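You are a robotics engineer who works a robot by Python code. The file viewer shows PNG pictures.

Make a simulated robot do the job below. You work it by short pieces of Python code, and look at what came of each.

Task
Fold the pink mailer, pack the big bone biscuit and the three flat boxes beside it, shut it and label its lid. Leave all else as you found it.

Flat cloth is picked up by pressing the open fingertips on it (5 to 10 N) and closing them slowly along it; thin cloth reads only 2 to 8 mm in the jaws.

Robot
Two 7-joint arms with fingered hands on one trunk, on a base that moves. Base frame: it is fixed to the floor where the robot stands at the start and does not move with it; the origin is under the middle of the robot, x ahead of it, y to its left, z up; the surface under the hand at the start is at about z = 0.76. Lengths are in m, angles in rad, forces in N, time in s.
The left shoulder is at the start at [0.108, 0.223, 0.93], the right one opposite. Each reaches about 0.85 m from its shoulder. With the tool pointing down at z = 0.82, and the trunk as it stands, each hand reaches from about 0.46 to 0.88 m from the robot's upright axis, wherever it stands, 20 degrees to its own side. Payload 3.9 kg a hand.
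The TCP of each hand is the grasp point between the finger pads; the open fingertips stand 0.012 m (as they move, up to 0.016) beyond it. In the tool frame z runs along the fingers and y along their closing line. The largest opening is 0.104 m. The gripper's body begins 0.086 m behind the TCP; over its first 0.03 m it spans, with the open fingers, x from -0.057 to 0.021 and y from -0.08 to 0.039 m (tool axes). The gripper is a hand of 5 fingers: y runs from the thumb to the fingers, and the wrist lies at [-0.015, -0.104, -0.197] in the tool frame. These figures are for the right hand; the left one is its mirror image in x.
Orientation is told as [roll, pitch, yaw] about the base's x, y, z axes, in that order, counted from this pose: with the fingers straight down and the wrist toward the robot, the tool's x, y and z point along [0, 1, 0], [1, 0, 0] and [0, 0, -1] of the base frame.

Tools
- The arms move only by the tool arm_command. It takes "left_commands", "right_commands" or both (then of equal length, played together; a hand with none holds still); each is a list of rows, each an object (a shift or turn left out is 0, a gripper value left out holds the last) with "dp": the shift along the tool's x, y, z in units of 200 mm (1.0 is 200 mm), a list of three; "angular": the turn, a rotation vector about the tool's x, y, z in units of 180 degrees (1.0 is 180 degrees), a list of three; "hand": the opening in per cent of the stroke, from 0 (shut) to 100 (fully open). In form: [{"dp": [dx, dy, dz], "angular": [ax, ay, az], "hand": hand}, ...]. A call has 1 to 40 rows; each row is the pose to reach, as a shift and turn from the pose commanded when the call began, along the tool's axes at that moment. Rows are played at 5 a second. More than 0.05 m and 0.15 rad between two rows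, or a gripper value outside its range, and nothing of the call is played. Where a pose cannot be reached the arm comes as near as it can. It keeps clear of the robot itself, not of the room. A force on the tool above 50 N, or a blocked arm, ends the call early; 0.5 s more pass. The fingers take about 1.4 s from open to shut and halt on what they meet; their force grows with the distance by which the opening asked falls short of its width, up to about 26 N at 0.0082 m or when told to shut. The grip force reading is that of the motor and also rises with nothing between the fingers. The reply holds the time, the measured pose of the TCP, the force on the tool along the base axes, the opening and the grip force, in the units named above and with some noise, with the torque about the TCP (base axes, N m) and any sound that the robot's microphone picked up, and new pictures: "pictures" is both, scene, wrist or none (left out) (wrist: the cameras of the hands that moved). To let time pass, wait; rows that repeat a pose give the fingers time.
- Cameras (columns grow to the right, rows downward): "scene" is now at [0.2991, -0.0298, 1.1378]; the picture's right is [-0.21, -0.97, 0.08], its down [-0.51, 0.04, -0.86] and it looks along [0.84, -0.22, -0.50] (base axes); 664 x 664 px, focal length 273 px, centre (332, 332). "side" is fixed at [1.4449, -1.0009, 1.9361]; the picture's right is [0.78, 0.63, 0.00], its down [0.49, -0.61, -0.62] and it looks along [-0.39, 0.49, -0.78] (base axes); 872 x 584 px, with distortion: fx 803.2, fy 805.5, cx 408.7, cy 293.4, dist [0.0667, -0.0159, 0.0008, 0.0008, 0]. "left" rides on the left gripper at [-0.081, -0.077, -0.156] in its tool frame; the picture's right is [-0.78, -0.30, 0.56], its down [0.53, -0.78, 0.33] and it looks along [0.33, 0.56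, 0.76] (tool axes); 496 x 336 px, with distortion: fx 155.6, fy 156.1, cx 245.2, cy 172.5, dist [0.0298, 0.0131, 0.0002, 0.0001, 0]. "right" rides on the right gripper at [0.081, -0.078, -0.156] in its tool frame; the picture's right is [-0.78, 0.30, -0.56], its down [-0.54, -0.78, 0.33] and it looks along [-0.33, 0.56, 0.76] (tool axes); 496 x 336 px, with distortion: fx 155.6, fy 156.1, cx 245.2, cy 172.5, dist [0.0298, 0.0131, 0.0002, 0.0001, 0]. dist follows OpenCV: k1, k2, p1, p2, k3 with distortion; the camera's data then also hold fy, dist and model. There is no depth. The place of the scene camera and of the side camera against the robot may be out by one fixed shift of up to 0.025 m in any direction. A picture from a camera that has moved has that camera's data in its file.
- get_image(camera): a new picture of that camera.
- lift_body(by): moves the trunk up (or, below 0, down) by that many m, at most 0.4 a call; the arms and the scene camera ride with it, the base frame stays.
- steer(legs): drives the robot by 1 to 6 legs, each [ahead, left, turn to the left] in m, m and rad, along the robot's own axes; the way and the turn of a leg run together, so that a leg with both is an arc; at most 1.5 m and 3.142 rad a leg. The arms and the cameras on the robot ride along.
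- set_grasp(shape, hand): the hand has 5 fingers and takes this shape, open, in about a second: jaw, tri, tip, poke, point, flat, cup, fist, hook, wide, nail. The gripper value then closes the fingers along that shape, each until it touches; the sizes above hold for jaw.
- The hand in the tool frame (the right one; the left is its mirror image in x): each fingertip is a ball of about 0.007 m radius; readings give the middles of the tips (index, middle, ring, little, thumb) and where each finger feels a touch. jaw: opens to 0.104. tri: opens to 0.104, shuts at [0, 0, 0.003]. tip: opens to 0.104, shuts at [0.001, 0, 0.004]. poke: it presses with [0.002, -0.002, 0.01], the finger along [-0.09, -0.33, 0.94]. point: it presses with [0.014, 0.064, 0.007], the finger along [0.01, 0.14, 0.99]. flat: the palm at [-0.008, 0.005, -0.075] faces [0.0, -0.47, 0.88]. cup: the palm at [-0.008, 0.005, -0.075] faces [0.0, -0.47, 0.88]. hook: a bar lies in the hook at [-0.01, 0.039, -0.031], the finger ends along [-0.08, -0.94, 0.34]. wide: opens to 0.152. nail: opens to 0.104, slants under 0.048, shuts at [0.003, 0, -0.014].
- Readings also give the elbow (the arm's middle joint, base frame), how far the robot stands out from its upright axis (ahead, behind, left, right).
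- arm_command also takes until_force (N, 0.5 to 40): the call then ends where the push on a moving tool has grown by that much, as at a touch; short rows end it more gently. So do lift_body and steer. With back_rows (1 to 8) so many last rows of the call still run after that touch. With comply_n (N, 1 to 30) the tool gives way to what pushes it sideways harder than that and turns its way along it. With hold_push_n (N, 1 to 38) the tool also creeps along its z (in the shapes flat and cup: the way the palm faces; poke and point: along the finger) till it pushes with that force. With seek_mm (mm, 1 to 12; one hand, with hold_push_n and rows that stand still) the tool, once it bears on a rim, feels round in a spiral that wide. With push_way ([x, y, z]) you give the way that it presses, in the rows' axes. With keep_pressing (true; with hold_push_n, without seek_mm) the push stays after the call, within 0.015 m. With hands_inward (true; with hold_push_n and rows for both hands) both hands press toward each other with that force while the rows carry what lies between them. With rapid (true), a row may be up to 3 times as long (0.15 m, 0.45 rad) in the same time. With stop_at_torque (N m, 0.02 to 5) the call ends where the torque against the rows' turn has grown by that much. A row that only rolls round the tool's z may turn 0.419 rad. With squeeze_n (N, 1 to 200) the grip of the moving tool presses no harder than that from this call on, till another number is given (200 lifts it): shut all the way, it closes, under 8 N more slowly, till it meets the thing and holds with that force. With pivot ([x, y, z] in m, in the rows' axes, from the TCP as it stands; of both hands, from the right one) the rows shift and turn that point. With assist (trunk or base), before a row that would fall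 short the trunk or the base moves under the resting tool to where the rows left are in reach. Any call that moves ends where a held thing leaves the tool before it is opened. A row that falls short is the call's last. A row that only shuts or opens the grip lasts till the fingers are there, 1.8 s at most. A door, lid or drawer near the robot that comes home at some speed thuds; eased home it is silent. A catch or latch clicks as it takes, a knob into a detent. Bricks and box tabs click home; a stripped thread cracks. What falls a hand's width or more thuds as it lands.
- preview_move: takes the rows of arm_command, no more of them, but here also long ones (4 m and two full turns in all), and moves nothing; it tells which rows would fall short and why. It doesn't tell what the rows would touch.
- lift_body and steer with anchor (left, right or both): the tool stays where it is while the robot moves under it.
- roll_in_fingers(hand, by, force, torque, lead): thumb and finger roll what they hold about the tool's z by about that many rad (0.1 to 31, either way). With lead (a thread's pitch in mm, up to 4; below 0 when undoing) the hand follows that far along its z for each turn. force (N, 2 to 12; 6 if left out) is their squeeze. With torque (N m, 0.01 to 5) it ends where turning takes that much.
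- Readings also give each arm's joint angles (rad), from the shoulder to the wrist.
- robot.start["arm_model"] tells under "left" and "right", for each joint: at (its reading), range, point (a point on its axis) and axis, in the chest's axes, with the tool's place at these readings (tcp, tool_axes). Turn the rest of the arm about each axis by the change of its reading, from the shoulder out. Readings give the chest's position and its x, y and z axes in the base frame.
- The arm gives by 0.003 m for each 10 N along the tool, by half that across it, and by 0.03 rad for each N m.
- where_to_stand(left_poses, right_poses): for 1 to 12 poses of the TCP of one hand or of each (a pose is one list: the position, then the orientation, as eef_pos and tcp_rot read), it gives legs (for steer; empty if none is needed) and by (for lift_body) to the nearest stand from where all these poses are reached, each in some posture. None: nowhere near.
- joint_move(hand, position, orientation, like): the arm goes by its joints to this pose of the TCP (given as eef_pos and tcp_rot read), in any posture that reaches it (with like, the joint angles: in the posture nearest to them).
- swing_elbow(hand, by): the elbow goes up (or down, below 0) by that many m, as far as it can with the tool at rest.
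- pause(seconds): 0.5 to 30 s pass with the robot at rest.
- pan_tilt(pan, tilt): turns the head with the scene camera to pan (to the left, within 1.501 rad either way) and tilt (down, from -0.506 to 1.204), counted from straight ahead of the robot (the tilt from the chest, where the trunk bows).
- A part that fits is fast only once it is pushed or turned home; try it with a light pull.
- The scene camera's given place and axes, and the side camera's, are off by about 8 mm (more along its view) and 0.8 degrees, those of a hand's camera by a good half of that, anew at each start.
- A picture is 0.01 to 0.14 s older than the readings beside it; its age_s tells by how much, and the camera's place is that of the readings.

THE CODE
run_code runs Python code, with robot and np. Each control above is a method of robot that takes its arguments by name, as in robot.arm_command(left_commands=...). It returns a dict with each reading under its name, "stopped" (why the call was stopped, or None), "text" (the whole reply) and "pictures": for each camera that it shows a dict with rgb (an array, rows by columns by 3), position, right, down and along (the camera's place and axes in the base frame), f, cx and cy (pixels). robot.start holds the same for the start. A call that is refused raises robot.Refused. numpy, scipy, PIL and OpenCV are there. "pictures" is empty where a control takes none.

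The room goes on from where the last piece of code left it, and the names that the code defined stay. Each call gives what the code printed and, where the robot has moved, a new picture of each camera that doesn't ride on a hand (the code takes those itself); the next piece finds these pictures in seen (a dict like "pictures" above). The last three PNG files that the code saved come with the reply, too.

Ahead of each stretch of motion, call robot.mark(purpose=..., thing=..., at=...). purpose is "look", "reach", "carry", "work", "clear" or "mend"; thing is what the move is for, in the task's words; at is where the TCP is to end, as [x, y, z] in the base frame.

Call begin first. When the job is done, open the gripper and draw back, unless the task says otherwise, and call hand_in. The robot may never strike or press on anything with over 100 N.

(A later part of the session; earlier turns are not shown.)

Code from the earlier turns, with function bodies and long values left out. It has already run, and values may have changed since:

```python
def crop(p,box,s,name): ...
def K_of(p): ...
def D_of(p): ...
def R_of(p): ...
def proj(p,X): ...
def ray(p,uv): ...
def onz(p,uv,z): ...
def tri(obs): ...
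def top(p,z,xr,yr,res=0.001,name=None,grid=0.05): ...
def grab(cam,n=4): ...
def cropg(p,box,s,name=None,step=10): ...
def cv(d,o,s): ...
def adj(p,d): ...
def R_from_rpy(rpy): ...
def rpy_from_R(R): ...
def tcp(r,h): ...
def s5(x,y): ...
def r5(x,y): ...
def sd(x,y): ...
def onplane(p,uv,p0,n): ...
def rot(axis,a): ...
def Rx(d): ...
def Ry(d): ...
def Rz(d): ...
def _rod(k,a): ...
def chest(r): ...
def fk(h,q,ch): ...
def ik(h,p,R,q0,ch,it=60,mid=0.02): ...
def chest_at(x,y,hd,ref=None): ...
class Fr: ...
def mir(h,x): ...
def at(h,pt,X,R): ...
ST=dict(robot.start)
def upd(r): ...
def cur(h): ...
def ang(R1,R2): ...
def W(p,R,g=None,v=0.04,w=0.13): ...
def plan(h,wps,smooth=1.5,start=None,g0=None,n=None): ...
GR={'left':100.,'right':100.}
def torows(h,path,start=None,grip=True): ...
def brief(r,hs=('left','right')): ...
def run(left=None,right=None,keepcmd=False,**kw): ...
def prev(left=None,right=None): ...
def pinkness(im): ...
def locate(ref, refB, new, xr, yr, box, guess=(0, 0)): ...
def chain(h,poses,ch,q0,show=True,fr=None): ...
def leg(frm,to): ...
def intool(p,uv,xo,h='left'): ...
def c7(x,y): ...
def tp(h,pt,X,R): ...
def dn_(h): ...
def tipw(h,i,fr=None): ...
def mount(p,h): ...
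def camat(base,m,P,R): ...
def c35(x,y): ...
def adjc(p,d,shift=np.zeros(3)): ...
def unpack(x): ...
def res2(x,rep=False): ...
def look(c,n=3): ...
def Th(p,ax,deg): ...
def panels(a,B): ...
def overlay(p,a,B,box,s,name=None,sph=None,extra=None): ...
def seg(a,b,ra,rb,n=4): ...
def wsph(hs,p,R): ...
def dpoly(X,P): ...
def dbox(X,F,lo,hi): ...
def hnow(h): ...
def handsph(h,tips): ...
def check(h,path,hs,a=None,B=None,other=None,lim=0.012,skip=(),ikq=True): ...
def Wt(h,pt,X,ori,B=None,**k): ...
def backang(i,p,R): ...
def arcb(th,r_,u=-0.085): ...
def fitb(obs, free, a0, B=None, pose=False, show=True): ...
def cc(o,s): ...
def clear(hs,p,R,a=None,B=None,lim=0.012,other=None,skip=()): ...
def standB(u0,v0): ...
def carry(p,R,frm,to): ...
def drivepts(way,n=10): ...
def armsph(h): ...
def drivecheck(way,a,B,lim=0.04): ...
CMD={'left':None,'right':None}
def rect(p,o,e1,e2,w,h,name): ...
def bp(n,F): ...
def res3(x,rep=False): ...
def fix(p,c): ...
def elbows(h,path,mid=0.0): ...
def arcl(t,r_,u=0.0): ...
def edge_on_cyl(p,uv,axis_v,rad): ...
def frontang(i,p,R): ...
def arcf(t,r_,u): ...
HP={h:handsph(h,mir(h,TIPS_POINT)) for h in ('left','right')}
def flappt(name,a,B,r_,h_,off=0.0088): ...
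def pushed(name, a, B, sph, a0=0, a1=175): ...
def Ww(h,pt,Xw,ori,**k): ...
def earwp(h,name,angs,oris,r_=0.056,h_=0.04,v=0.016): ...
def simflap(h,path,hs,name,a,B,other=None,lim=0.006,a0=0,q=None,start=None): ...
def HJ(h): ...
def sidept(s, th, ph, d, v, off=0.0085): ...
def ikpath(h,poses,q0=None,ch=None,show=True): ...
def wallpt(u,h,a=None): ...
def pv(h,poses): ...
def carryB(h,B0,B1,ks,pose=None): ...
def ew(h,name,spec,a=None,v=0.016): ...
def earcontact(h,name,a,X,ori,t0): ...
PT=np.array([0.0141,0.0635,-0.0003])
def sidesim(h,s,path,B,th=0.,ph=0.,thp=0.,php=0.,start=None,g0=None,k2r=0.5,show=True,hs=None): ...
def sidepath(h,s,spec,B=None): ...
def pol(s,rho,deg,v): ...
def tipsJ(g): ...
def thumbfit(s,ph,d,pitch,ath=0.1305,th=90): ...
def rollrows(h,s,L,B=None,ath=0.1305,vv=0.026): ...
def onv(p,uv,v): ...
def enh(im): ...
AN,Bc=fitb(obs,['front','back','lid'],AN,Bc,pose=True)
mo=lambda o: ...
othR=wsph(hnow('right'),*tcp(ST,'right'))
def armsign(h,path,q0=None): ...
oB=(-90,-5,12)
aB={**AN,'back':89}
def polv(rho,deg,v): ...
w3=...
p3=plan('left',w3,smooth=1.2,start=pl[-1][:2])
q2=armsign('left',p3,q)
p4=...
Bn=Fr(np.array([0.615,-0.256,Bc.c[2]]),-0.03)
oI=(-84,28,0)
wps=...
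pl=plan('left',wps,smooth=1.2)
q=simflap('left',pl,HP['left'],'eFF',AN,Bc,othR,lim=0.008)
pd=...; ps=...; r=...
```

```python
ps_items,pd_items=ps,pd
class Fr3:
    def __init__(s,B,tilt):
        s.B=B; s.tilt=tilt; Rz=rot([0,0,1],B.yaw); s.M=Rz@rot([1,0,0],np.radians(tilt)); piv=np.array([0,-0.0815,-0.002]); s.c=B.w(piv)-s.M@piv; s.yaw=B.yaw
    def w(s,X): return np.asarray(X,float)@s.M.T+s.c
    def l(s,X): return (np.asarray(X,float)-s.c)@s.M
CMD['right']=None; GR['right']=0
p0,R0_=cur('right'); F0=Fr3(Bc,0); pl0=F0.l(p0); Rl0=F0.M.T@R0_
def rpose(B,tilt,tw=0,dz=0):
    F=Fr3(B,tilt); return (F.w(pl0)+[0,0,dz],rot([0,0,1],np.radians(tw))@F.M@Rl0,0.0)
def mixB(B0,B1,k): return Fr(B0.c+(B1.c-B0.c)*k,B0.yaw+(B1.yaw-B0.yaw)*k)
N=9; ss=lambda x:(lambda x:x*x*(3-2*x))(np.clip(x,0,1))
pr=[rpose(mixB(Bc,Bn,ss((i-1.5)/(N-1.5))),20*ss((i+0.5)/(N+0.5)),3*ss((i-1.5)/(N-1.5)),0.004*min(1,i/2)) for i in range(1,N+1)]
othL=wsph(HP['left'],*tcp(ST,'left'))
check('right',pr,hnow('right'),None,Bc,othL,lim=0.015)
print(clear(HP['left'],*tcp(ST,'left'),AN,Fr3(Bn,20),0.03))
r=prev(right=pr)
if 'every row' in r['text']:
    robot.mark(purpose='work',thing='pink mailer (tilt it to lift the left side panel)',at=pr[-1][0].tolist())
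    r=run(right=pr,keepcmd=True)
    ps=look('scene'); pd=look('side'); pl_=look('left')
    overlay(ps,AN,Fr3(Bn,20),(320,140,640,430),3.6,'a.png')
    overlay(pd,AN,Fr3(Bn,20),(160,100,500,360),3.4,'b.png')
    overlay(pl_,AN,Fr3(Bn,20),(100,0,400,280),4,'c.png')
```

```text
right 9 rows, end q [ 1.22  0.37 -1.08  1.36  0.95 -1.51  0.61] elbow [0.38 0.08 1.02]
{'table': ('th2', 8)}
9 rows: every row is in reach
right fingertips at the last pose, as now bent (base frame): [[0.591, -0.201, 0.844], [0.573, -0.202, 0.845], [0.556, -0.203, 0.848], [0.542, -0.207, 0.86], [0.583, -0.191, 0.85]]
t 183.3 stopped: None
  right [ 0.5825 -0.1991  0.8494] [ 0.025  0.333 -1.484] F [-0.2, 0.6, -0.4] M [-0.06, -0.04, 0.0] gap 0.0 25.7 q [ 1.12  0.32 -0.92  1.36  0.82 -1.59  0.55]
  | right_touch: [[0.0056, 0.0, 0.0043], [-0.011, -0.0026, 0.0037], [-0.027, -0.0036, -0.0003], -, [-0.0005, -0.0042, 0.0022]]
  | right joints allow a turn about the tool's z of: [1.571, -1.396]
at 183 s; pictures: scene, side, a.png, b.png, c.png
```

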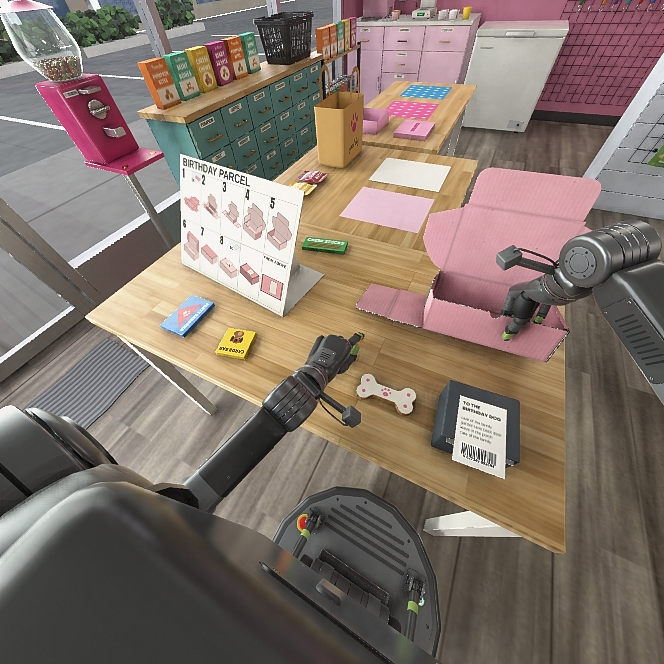

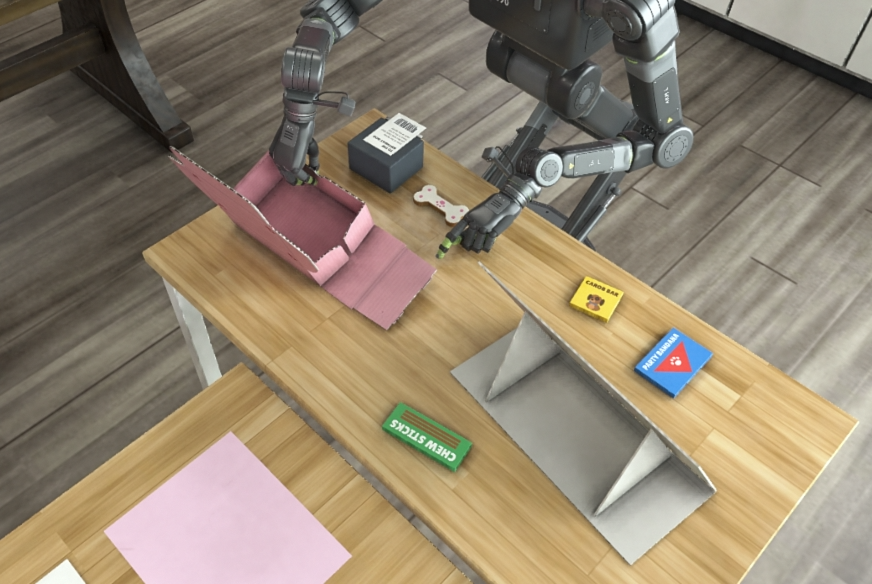

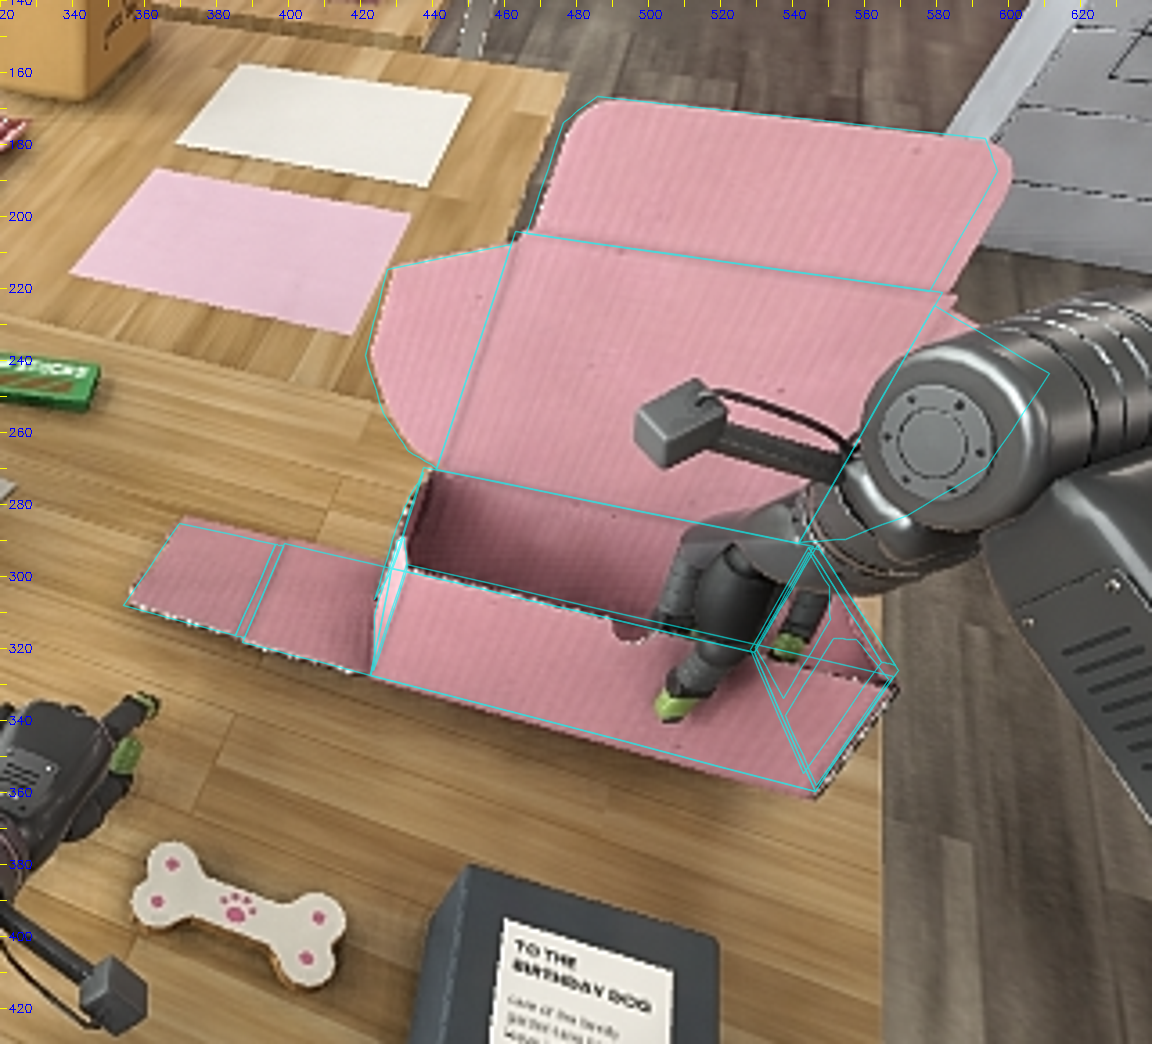

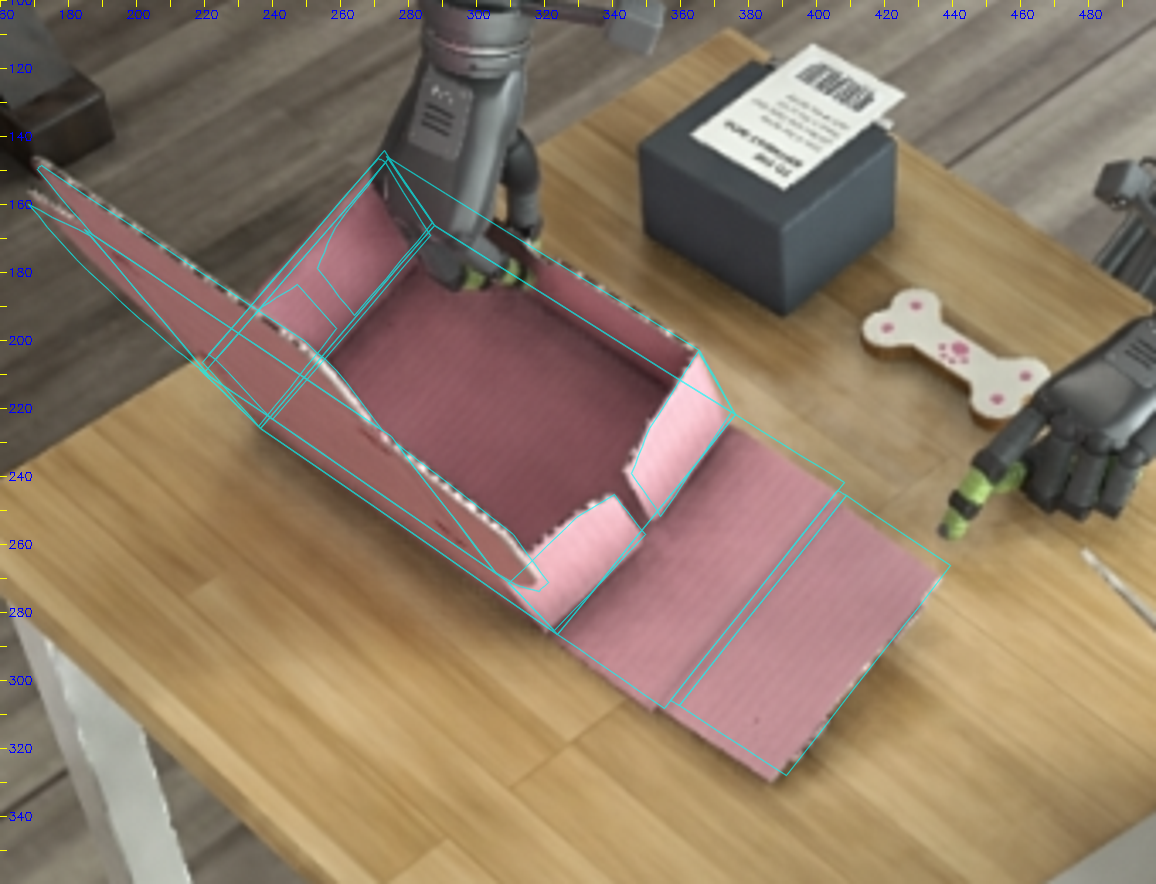

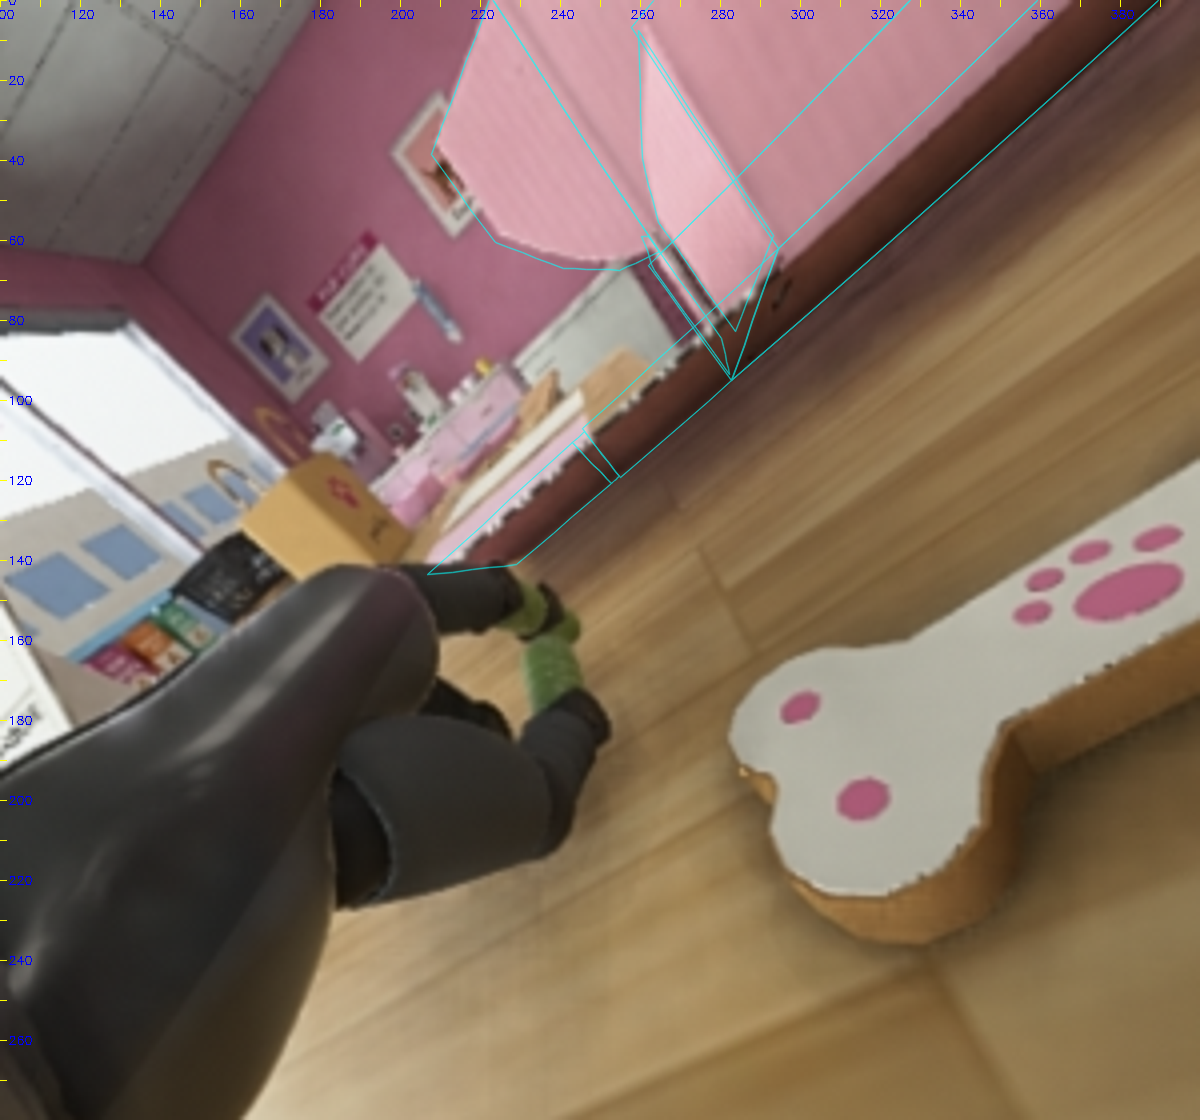

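```python
Bm=Fr(Bn.c+[-0.001,-0.001,0],-0.045)
pl=plan('left',[Wt('left',PT,(0.247,0.07,0.0145),mo(oI),B=Bm,v=0.022),Wt('left',PT,(0.247,0.036,0.0145),mo(oI),B=Bm,v=0.018)],smooth=1.0)
n0=len(pl)
for p,R,g in pl: print(clear(HP['left'],p,R,AN,Fr3(Bm,19),0.008))
M=7
pr=[cur('right')+(0.0,)]*(n0-1)+[rpose(Bn,20*(1-ss(i/M)),3,0.004-0.003*ss(i/M)) for i in range(1,M+1)]
pl+=[at('left',PT,Bm.w((0.247,0.036+0.007*ss(i/(M-1)),0.0145+0.008*ss(i/(M-1)))),Bm.ori(*mo(oI)))+(100.,) for i in range(1,M)]
r=prev(left=pl,right=pr)
if 'every row' in r['text']:
    robot.mark(purpose='work',thing='pink mailer (left side panel)',at=pl[-1][0].tolist())
    r=run(left=pl,right=pr,keepcmd=True)
    p,R=cur('right')
    r=run(right=[(p,R,0.0)]*3,hold_push_n=15,push_way=dn_('right'),keep_pressing=True)
    Bc=Bm; AN.update(oF=22,iF=8)
    ps=look('scene'); pd=look('side'); pl_=look('left')
    overlay(ps,AN,Bc,(320,140,640,430),3.6,'a.png')
    overlay(pd,AN,Bc,(160,100,500,360),3.4,'b.png')
    overlay(pl_,AN,Bc,(100,0,400,280),4,'c.png')
```

```text
{}
{'table': ('th2', 8)}
{'table': ('th2', 6)}
{'table': ('th2', 6)}
{'table': ('th2', 6), 'iF': ('idx1', 1)}
{'table': ('th2', 6), 'iF': ('idx1', -4)}
12 rows: every row is in reach
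left fingertips at the last pose, as now bent (base frame): [[0.864, -0.225, 0.784], [0.901, -0.14, 0.802], [0.916, -0.139, 0.805], [0.928, -0.138, 0.809], [0.866, -0.183, 0.792]]
right fingertips at the last pose, as now bent (base frame): [[0.591, -0.178, 0.79], [0.574, -0.179, 0.791], [0.556, -0.177, 0.795], [0.542, -0.178, 0.807], [0.584, -0.167, 0.792]]
t 186.1 stopped: None
  left [ 0.8864 -0.1721  0.7544] [ 0.    -0.49  -1.717] F [0.5, 0.7, -1.7] M [-0.02, 0.03, 0.0] gap 0.0961 0.1 q [-0.02  0.32 -0.24  1.98 -0.17 -0.75  0.5 ]
  right [ 0.5834 -0.1759  0.8011] [ 0.    -0.025 -1.493] F [-1.4, -1.7, 13.6] M [-0.01, 0.01, -0.1] gap 0.0 26.4 q [ 0.87  0.49 -0.98  1.73  0.48 -1.3   0.75]
  | left_touch: [[-0.015, 0.0645, -0.0235], -, -, -, -]
  | right_touch: [[0.0061, 0.0017, 0.0055], [-0.0099, -0.002, 0.0023], [-0.0252, -0.0054, -0.001], -, [-0.0011, -0.0033, 0.0024]]
  | left joints allow a turn about the tool's z of: [5.061, -0.524]
  | right joints allow a turn about the tool's z of: [1.222, -2.443]
t 187.1 stopped: None
  right [ 0.583  -0.1758  0.801 ] [ 0.    -0.025 -1.495] F [-1.1, -1.6, 14.1] M [-0.04, 0.05, -0.12] gap 0.0 26.0 q [ 0.87  0.49 -0.98  1.73  0.48 -1.3   0.75]
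  | left_mean force: [1.15, 1.4, -0.76]
  | left_touch: [[-0.016, 0.0648, -0.0241], -, -, -, -]
  | right_mean force: [-1.82, -2.13, 13.56]
  | right_still pressing with: 15
  | right_touch: [[0.0069, 0.0024, 0.0052], [-0.0097, -0.002, 0.0019], [-0.0246, -0.0047, 0.0002], -, [-0.001, -0.0032, 0.0012]]
  | right joints allow a turn about the tool's z of: [1.222, -2.443]
at 187 s; pictures: scene, side, a.png, b.png, c.png
```

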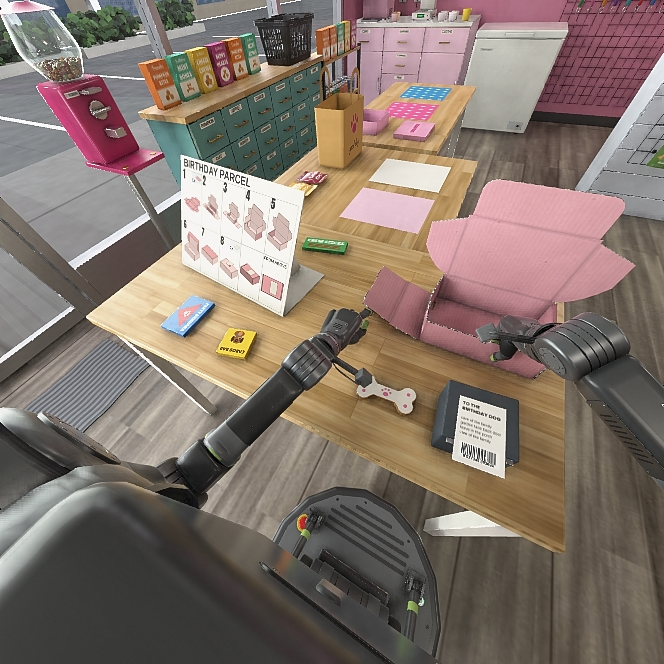

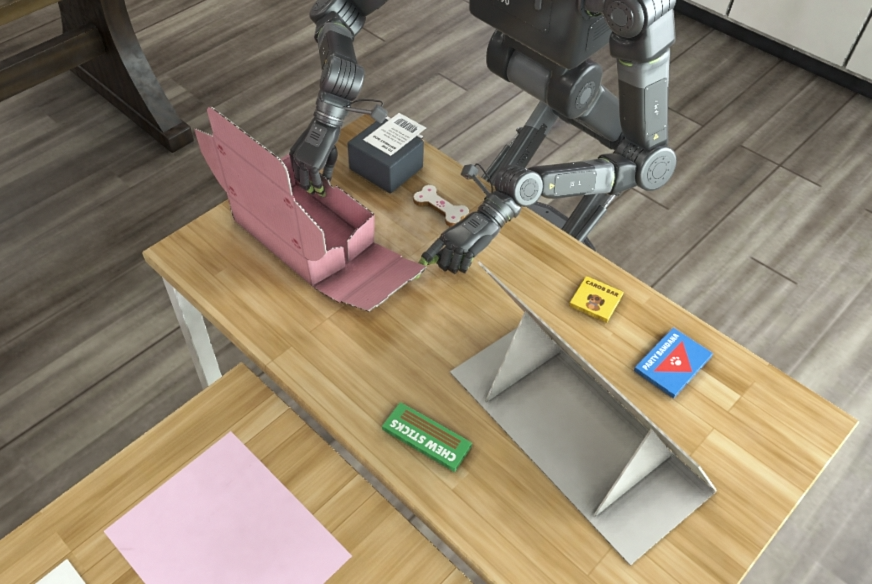

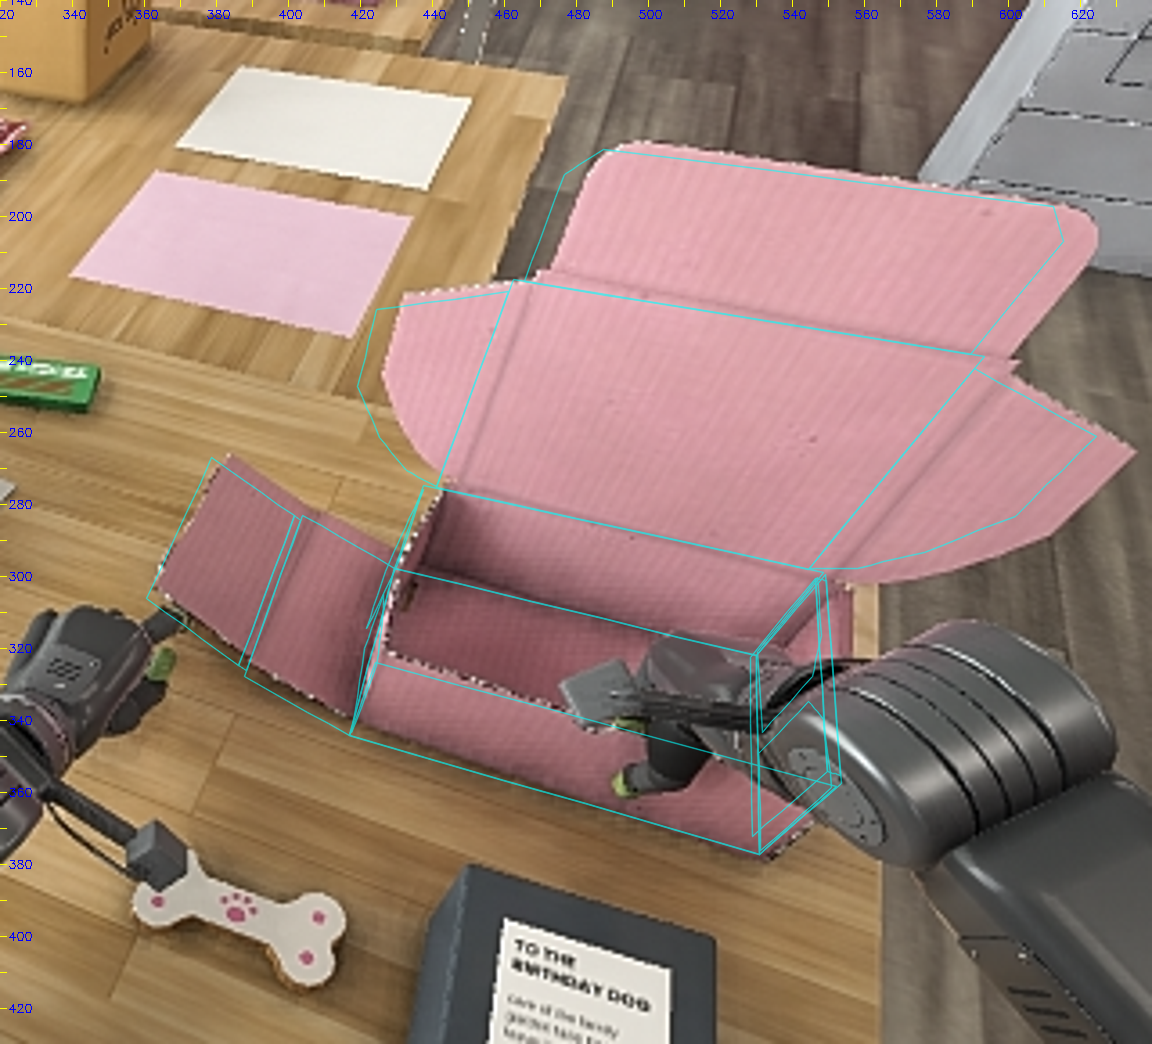

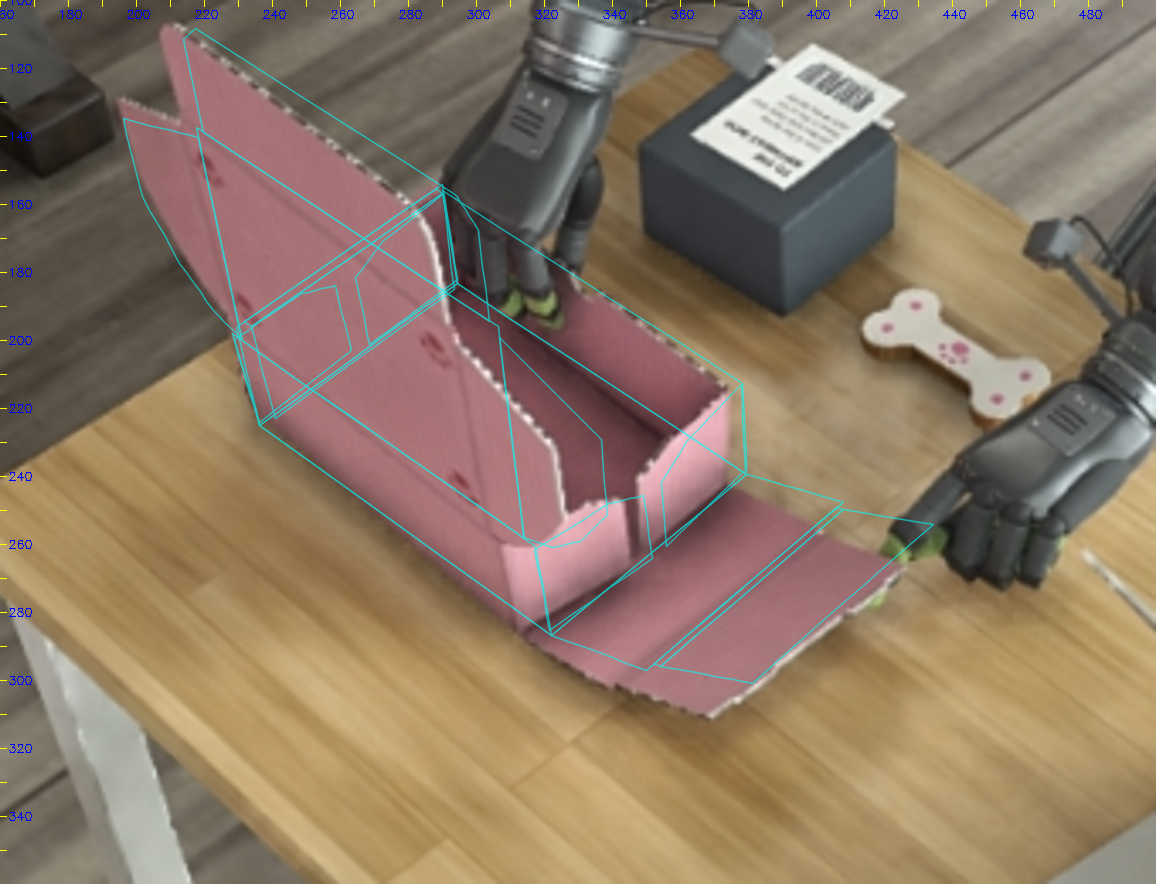

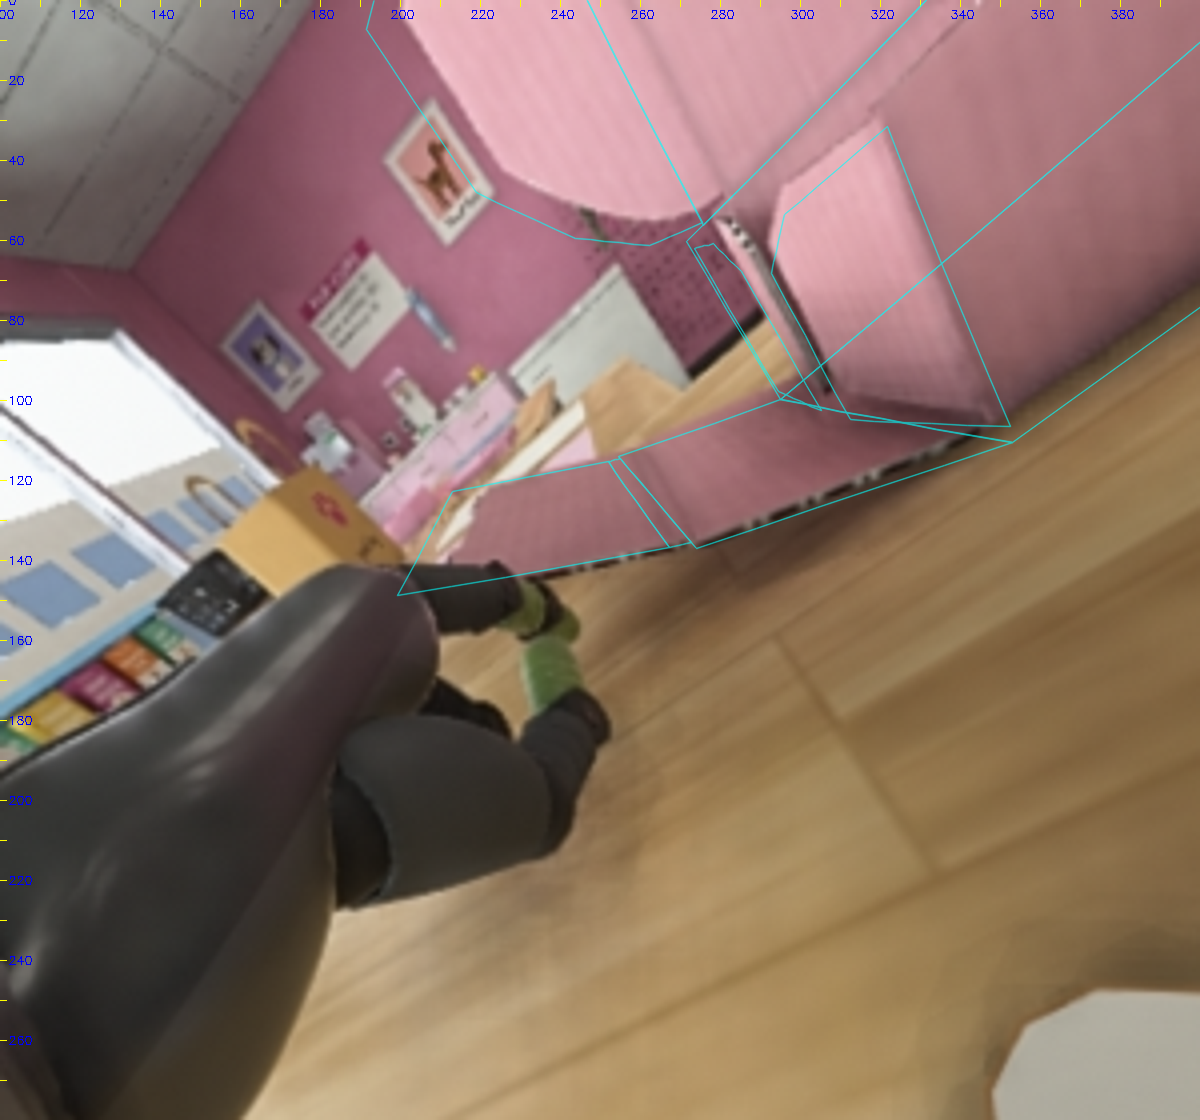

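```python
c1=cc((320,140),3.6); c2=cc((160,100),3.4)
obs=[(pd,'iF',1,c2(713,718)),(pd,'floor',1,c2(517,632)),(pd,'wN',4,c2(120,98)),(pd,'wF',4,c2(555,447)),(pd,'front',2,c2(729,384)),
(ps,'iF',1,c1(231,454)),(ps,'iF',2,c1(155,598)),(ps,'wF',4,c1(403,293)),(ps,'wN',4,c1(1136,451)),(ps,'lid',1,c1(1020,360)),(ps,'lid',2,c1(538,270)),(ps,'floor',3,c1(768,859)),(ps,'floor',2,c1(357,722))]
AN,Bc=fitb(obs,['front','back','lid','oF','iF'],AN,Bc,pose=True); print(Bc.c,Bc.yaw,tipw('left',0))
overlay(pd,AN,Bc,(160,100,500,360),3.4,'b.png'); overlay(pl_,AN,Bc,(100,0,400,280),4,'c.png')
othR=wsph(hnow('right'),*tcp(ST,'right'))
w3=[Wt('left',PT,polv(0.128,26,0.052),mo((-84,28,0)),v=0.02),Wt('left',PT,polv(0.127,45,0.046),mo((-76,27,0)),v=0.02,w=0.14),Wt('left',PT,polv(0.126,65,0.04),mo((-62,24,0)),v=0.02,w=0.14),Wt('left',PT,polv(0.125,82,0.038),mo((-40,21,0)),v=0.02,w=0.14),Wt('left',PT,polv(0.125,92,0.036),mo((-20,19,0)),v=0.02,w=0.14),Wt('left',PT,polv(0.125,97,0.034),mo((-2,19,0)),v=0.02,w=0.14)]
p3=plan('left',w3,smooth=1.2)
armsign('left',p3)
o,stt=sidesim('left',1,p3,Bc,th=AN['oF'],ph=AN['iF'],hs=HP['left'])
for i,((p,R,g),(t,f,s_)) in enumerate(zip(p3,o)):
    print(i,'th %.0f ph %.0f'%(t,f),s_,clear(HP['left'],p,R,{**AN,'oF':t,'iF':f},Bc,0.015,othR,skip=('oF','iF','sF')))
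r=prev(left=p3)
```

```text
{'front': 86.5, 'back': 90.2, 'lid': -1.9, 'oF': 10.2, 'iF': 19.7} pose [-8.8 -3.3 -3.8] res [-0.5, 0.1, 0.4, 0.5, -1.2, 0.7, 0.0, -1.1, 0.3, 0.5, -0.4, 1.5, 0.1, -1.7, 0.9, 1.6, -1.1, -0.1, -0.6, 0.8, 1.4, 0.3, -0.9, 0.7, 0.3, 0.2]
[ 0.60516766 -0.26028121  0.7629511 ] -0.11152909758652532 [0.2539 0.0628 0.022 ]
arm-sign [204, 203, 202, 200, 194, 182, 166, 147, 127, 107, 89, 74, 63, 58, 59]
0 th 18 ph 15  i:idx2@51(-0.2) {}
1 th 25 ph 21  i:idx2@56(-0.2) {}
2 th 30 ph 27  i:idx2@58(-0.2) {}
3 th 34 ph 34  i:idx1@69(-0.2) {}
4 th 41 ph 35  i:idx2@55(-0.1) {}
5 th 51 ph 34  i:idx3@39(-0.4) {}
6 th 59 ph 35  i:idx3@40(-0.4) {}
7 th 66 ph 34  i:idx3@39(-0.4) {}
8 th 72 ph 34  i:idx3@39(-0.4) {}
9 th 76 ph 34  i:idx3@40(-0.4) {}
10 th 80 ph 34  i:idx3@39(-0.4) {}
11 th 83 ph 35  i:idx3@40(-0.4) {}
12 th 86 ph 35  i:idx3@40(-0.4) {}
13 th 88 ph 35  i:idx3@40(-0.4) {}
14 th 89 ph 35  i:idx3@40(-0.4) {}
15 rows: every row is in reach
left fingertips at the last pose, as now bent (base frame): [[0.715, -0.239, 0.886], [0.8, -0.269, 0.917], [0.801, -0.284, 0.921], [0.802, -0.296, 0.925], [0.756, -0.238, 0.9]]
at 187 s; pictures: scene, side, b.png, c.png
```

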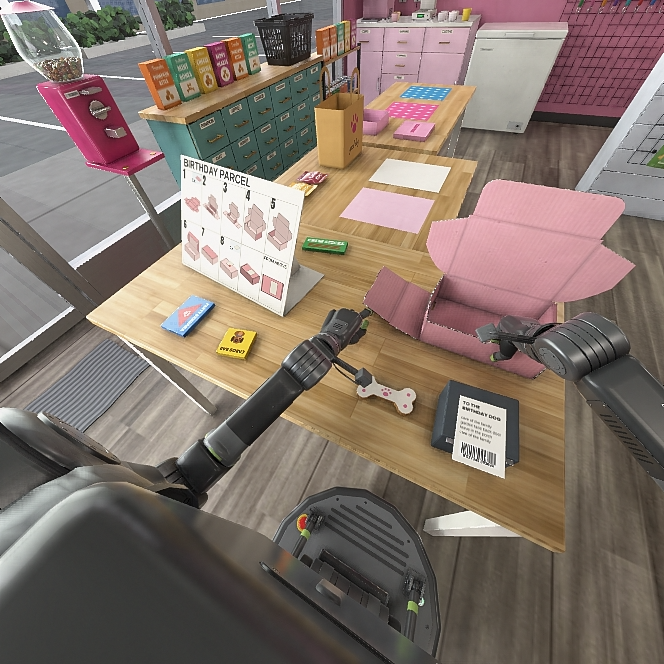

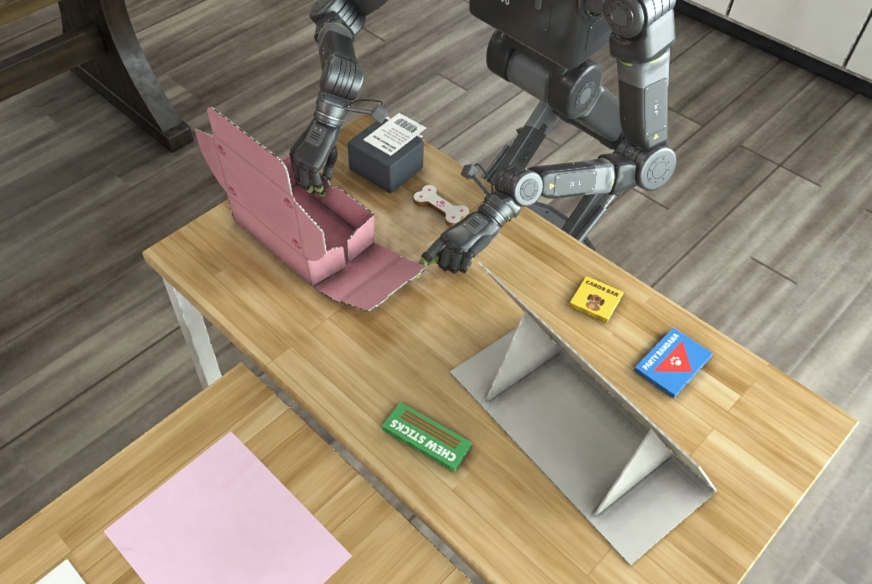

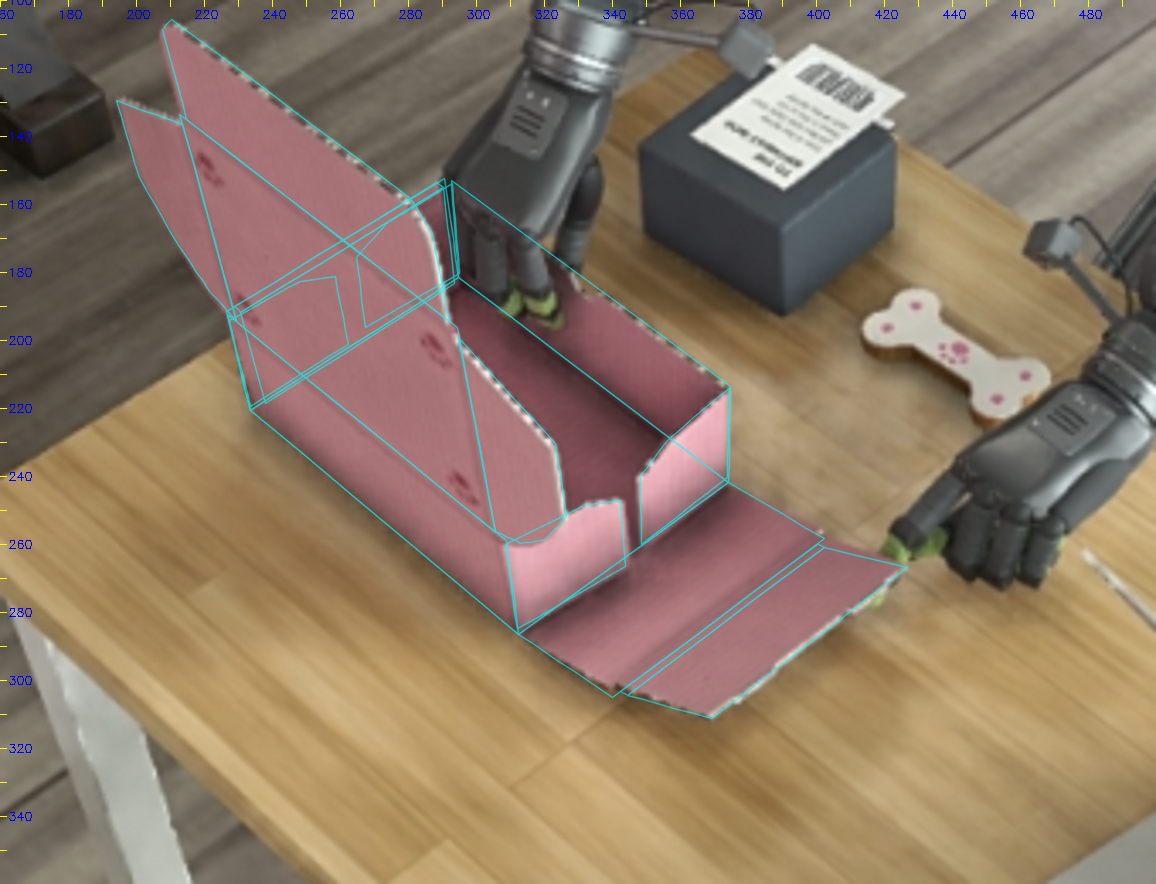

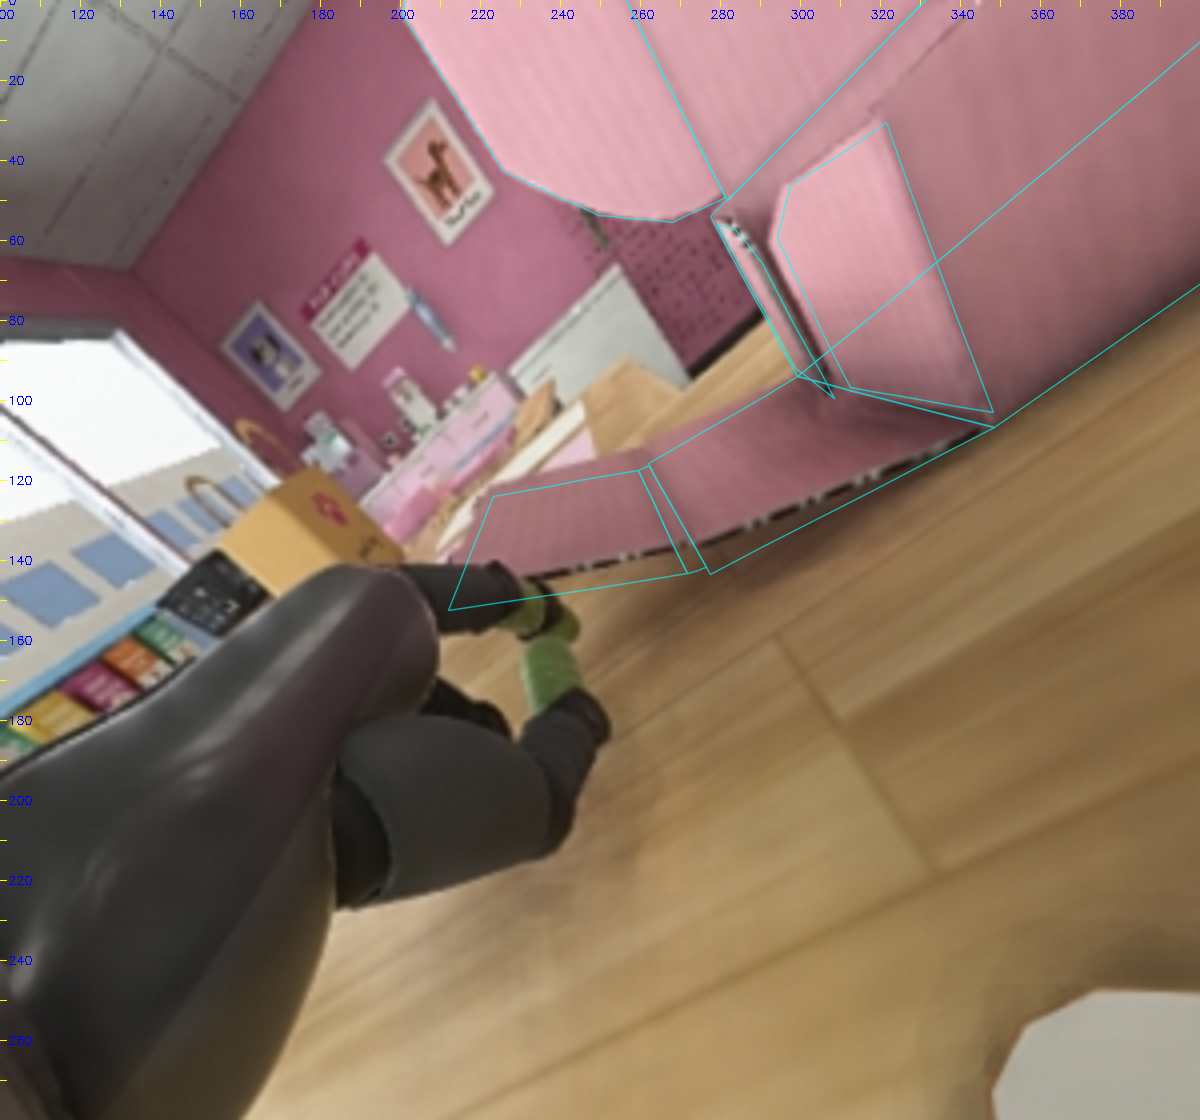

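```python
w3=[Wt('left',PT,polv(0.129,26,0.058),mo((-84,28,0)),v=0.02),Wt('left',PT,polv(0.128,45,0.051),mo((-76,27,0)),v=0.02,w=0.14),Wt('left',PT,polv(0.127,65,0.043),mo((-62,24,0)),v=0.02,w=0.14),Wt('left',PT,polv(0.126,82,0.038),mo((-40,21,0)),v=0.02,w=0.14),Wt('left',PT,polv(0.126,92,0.035),mo((-20,19,0)),v=0.02,w=0.14),Wt('left',PT,polv(0.126,98,0.034),mo((-2,19,0)),v=0.02,w=0.14)]
p3=plan('left',w3,smooth=1.2)
r=prev(left=p3)
if 'every row' in r['text']:
    robot.mark(purpose='work',thing='pink mailer (left side wall up)',at=p3[-1][0].tolist())
    r=run(left=p3,keepcmd=True); print(tipw('left',0))
    AN.update(oF=89,iF=36,eFF=89,eBF=89)
    ps=look('scene'); pd=look('side'); pl_=look('left')
    overlay(ps,AN,Bc,(320,140,640,430),3.6,'a.png')
    overlay(pd,AN,Bc,(160,100,500,360),3.4,'b.png')
    overlay(pl_,AN,Bc,(100,0,400,280),4,'c.png')
```

```text
15 rows: every row is in reach
left fingertips at the last pose, as now bent (base frame): [[0.713, -0.238, 0.887], [0.797, -0.269, 0.918], [0.799, -0.284, 0.922], [0.8, -0.296, 0.926], [0.754, -0.237, 0.901]]
t 190.6 stopped: None
  left [ 0.7715 -0.2601  0.8653] [ 1.000e-03 -3.360e-01  3.064e+00] F [2.5, -0.1, 0.3] M [0.04, 0.05, 0.02] gap 0.0958 0.0 q [ 1.08  0.38 -0.67  0.94  1.69 -1.4  -1.27]
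  | left_touch: [[-0.0098, 0.0678, 0.0061], -, -, -, -]
  | right_still pressing with: 15
  | right_touch: [[0.0073, 0.0019, 0.0039], [-0.0099, -0.0015, 0.0024], [-0.025, -0.0057, -0.0008], -, [0.0009, -0.0025, 0.0025]]
  | left joints allow a turn about the tool's z of: [0.524, -3.665]
  | heard: click, click
[0.1079 0.0312 0.1221]
at 191 s; pictures: scene, side, a.png, b.png, c.png
```

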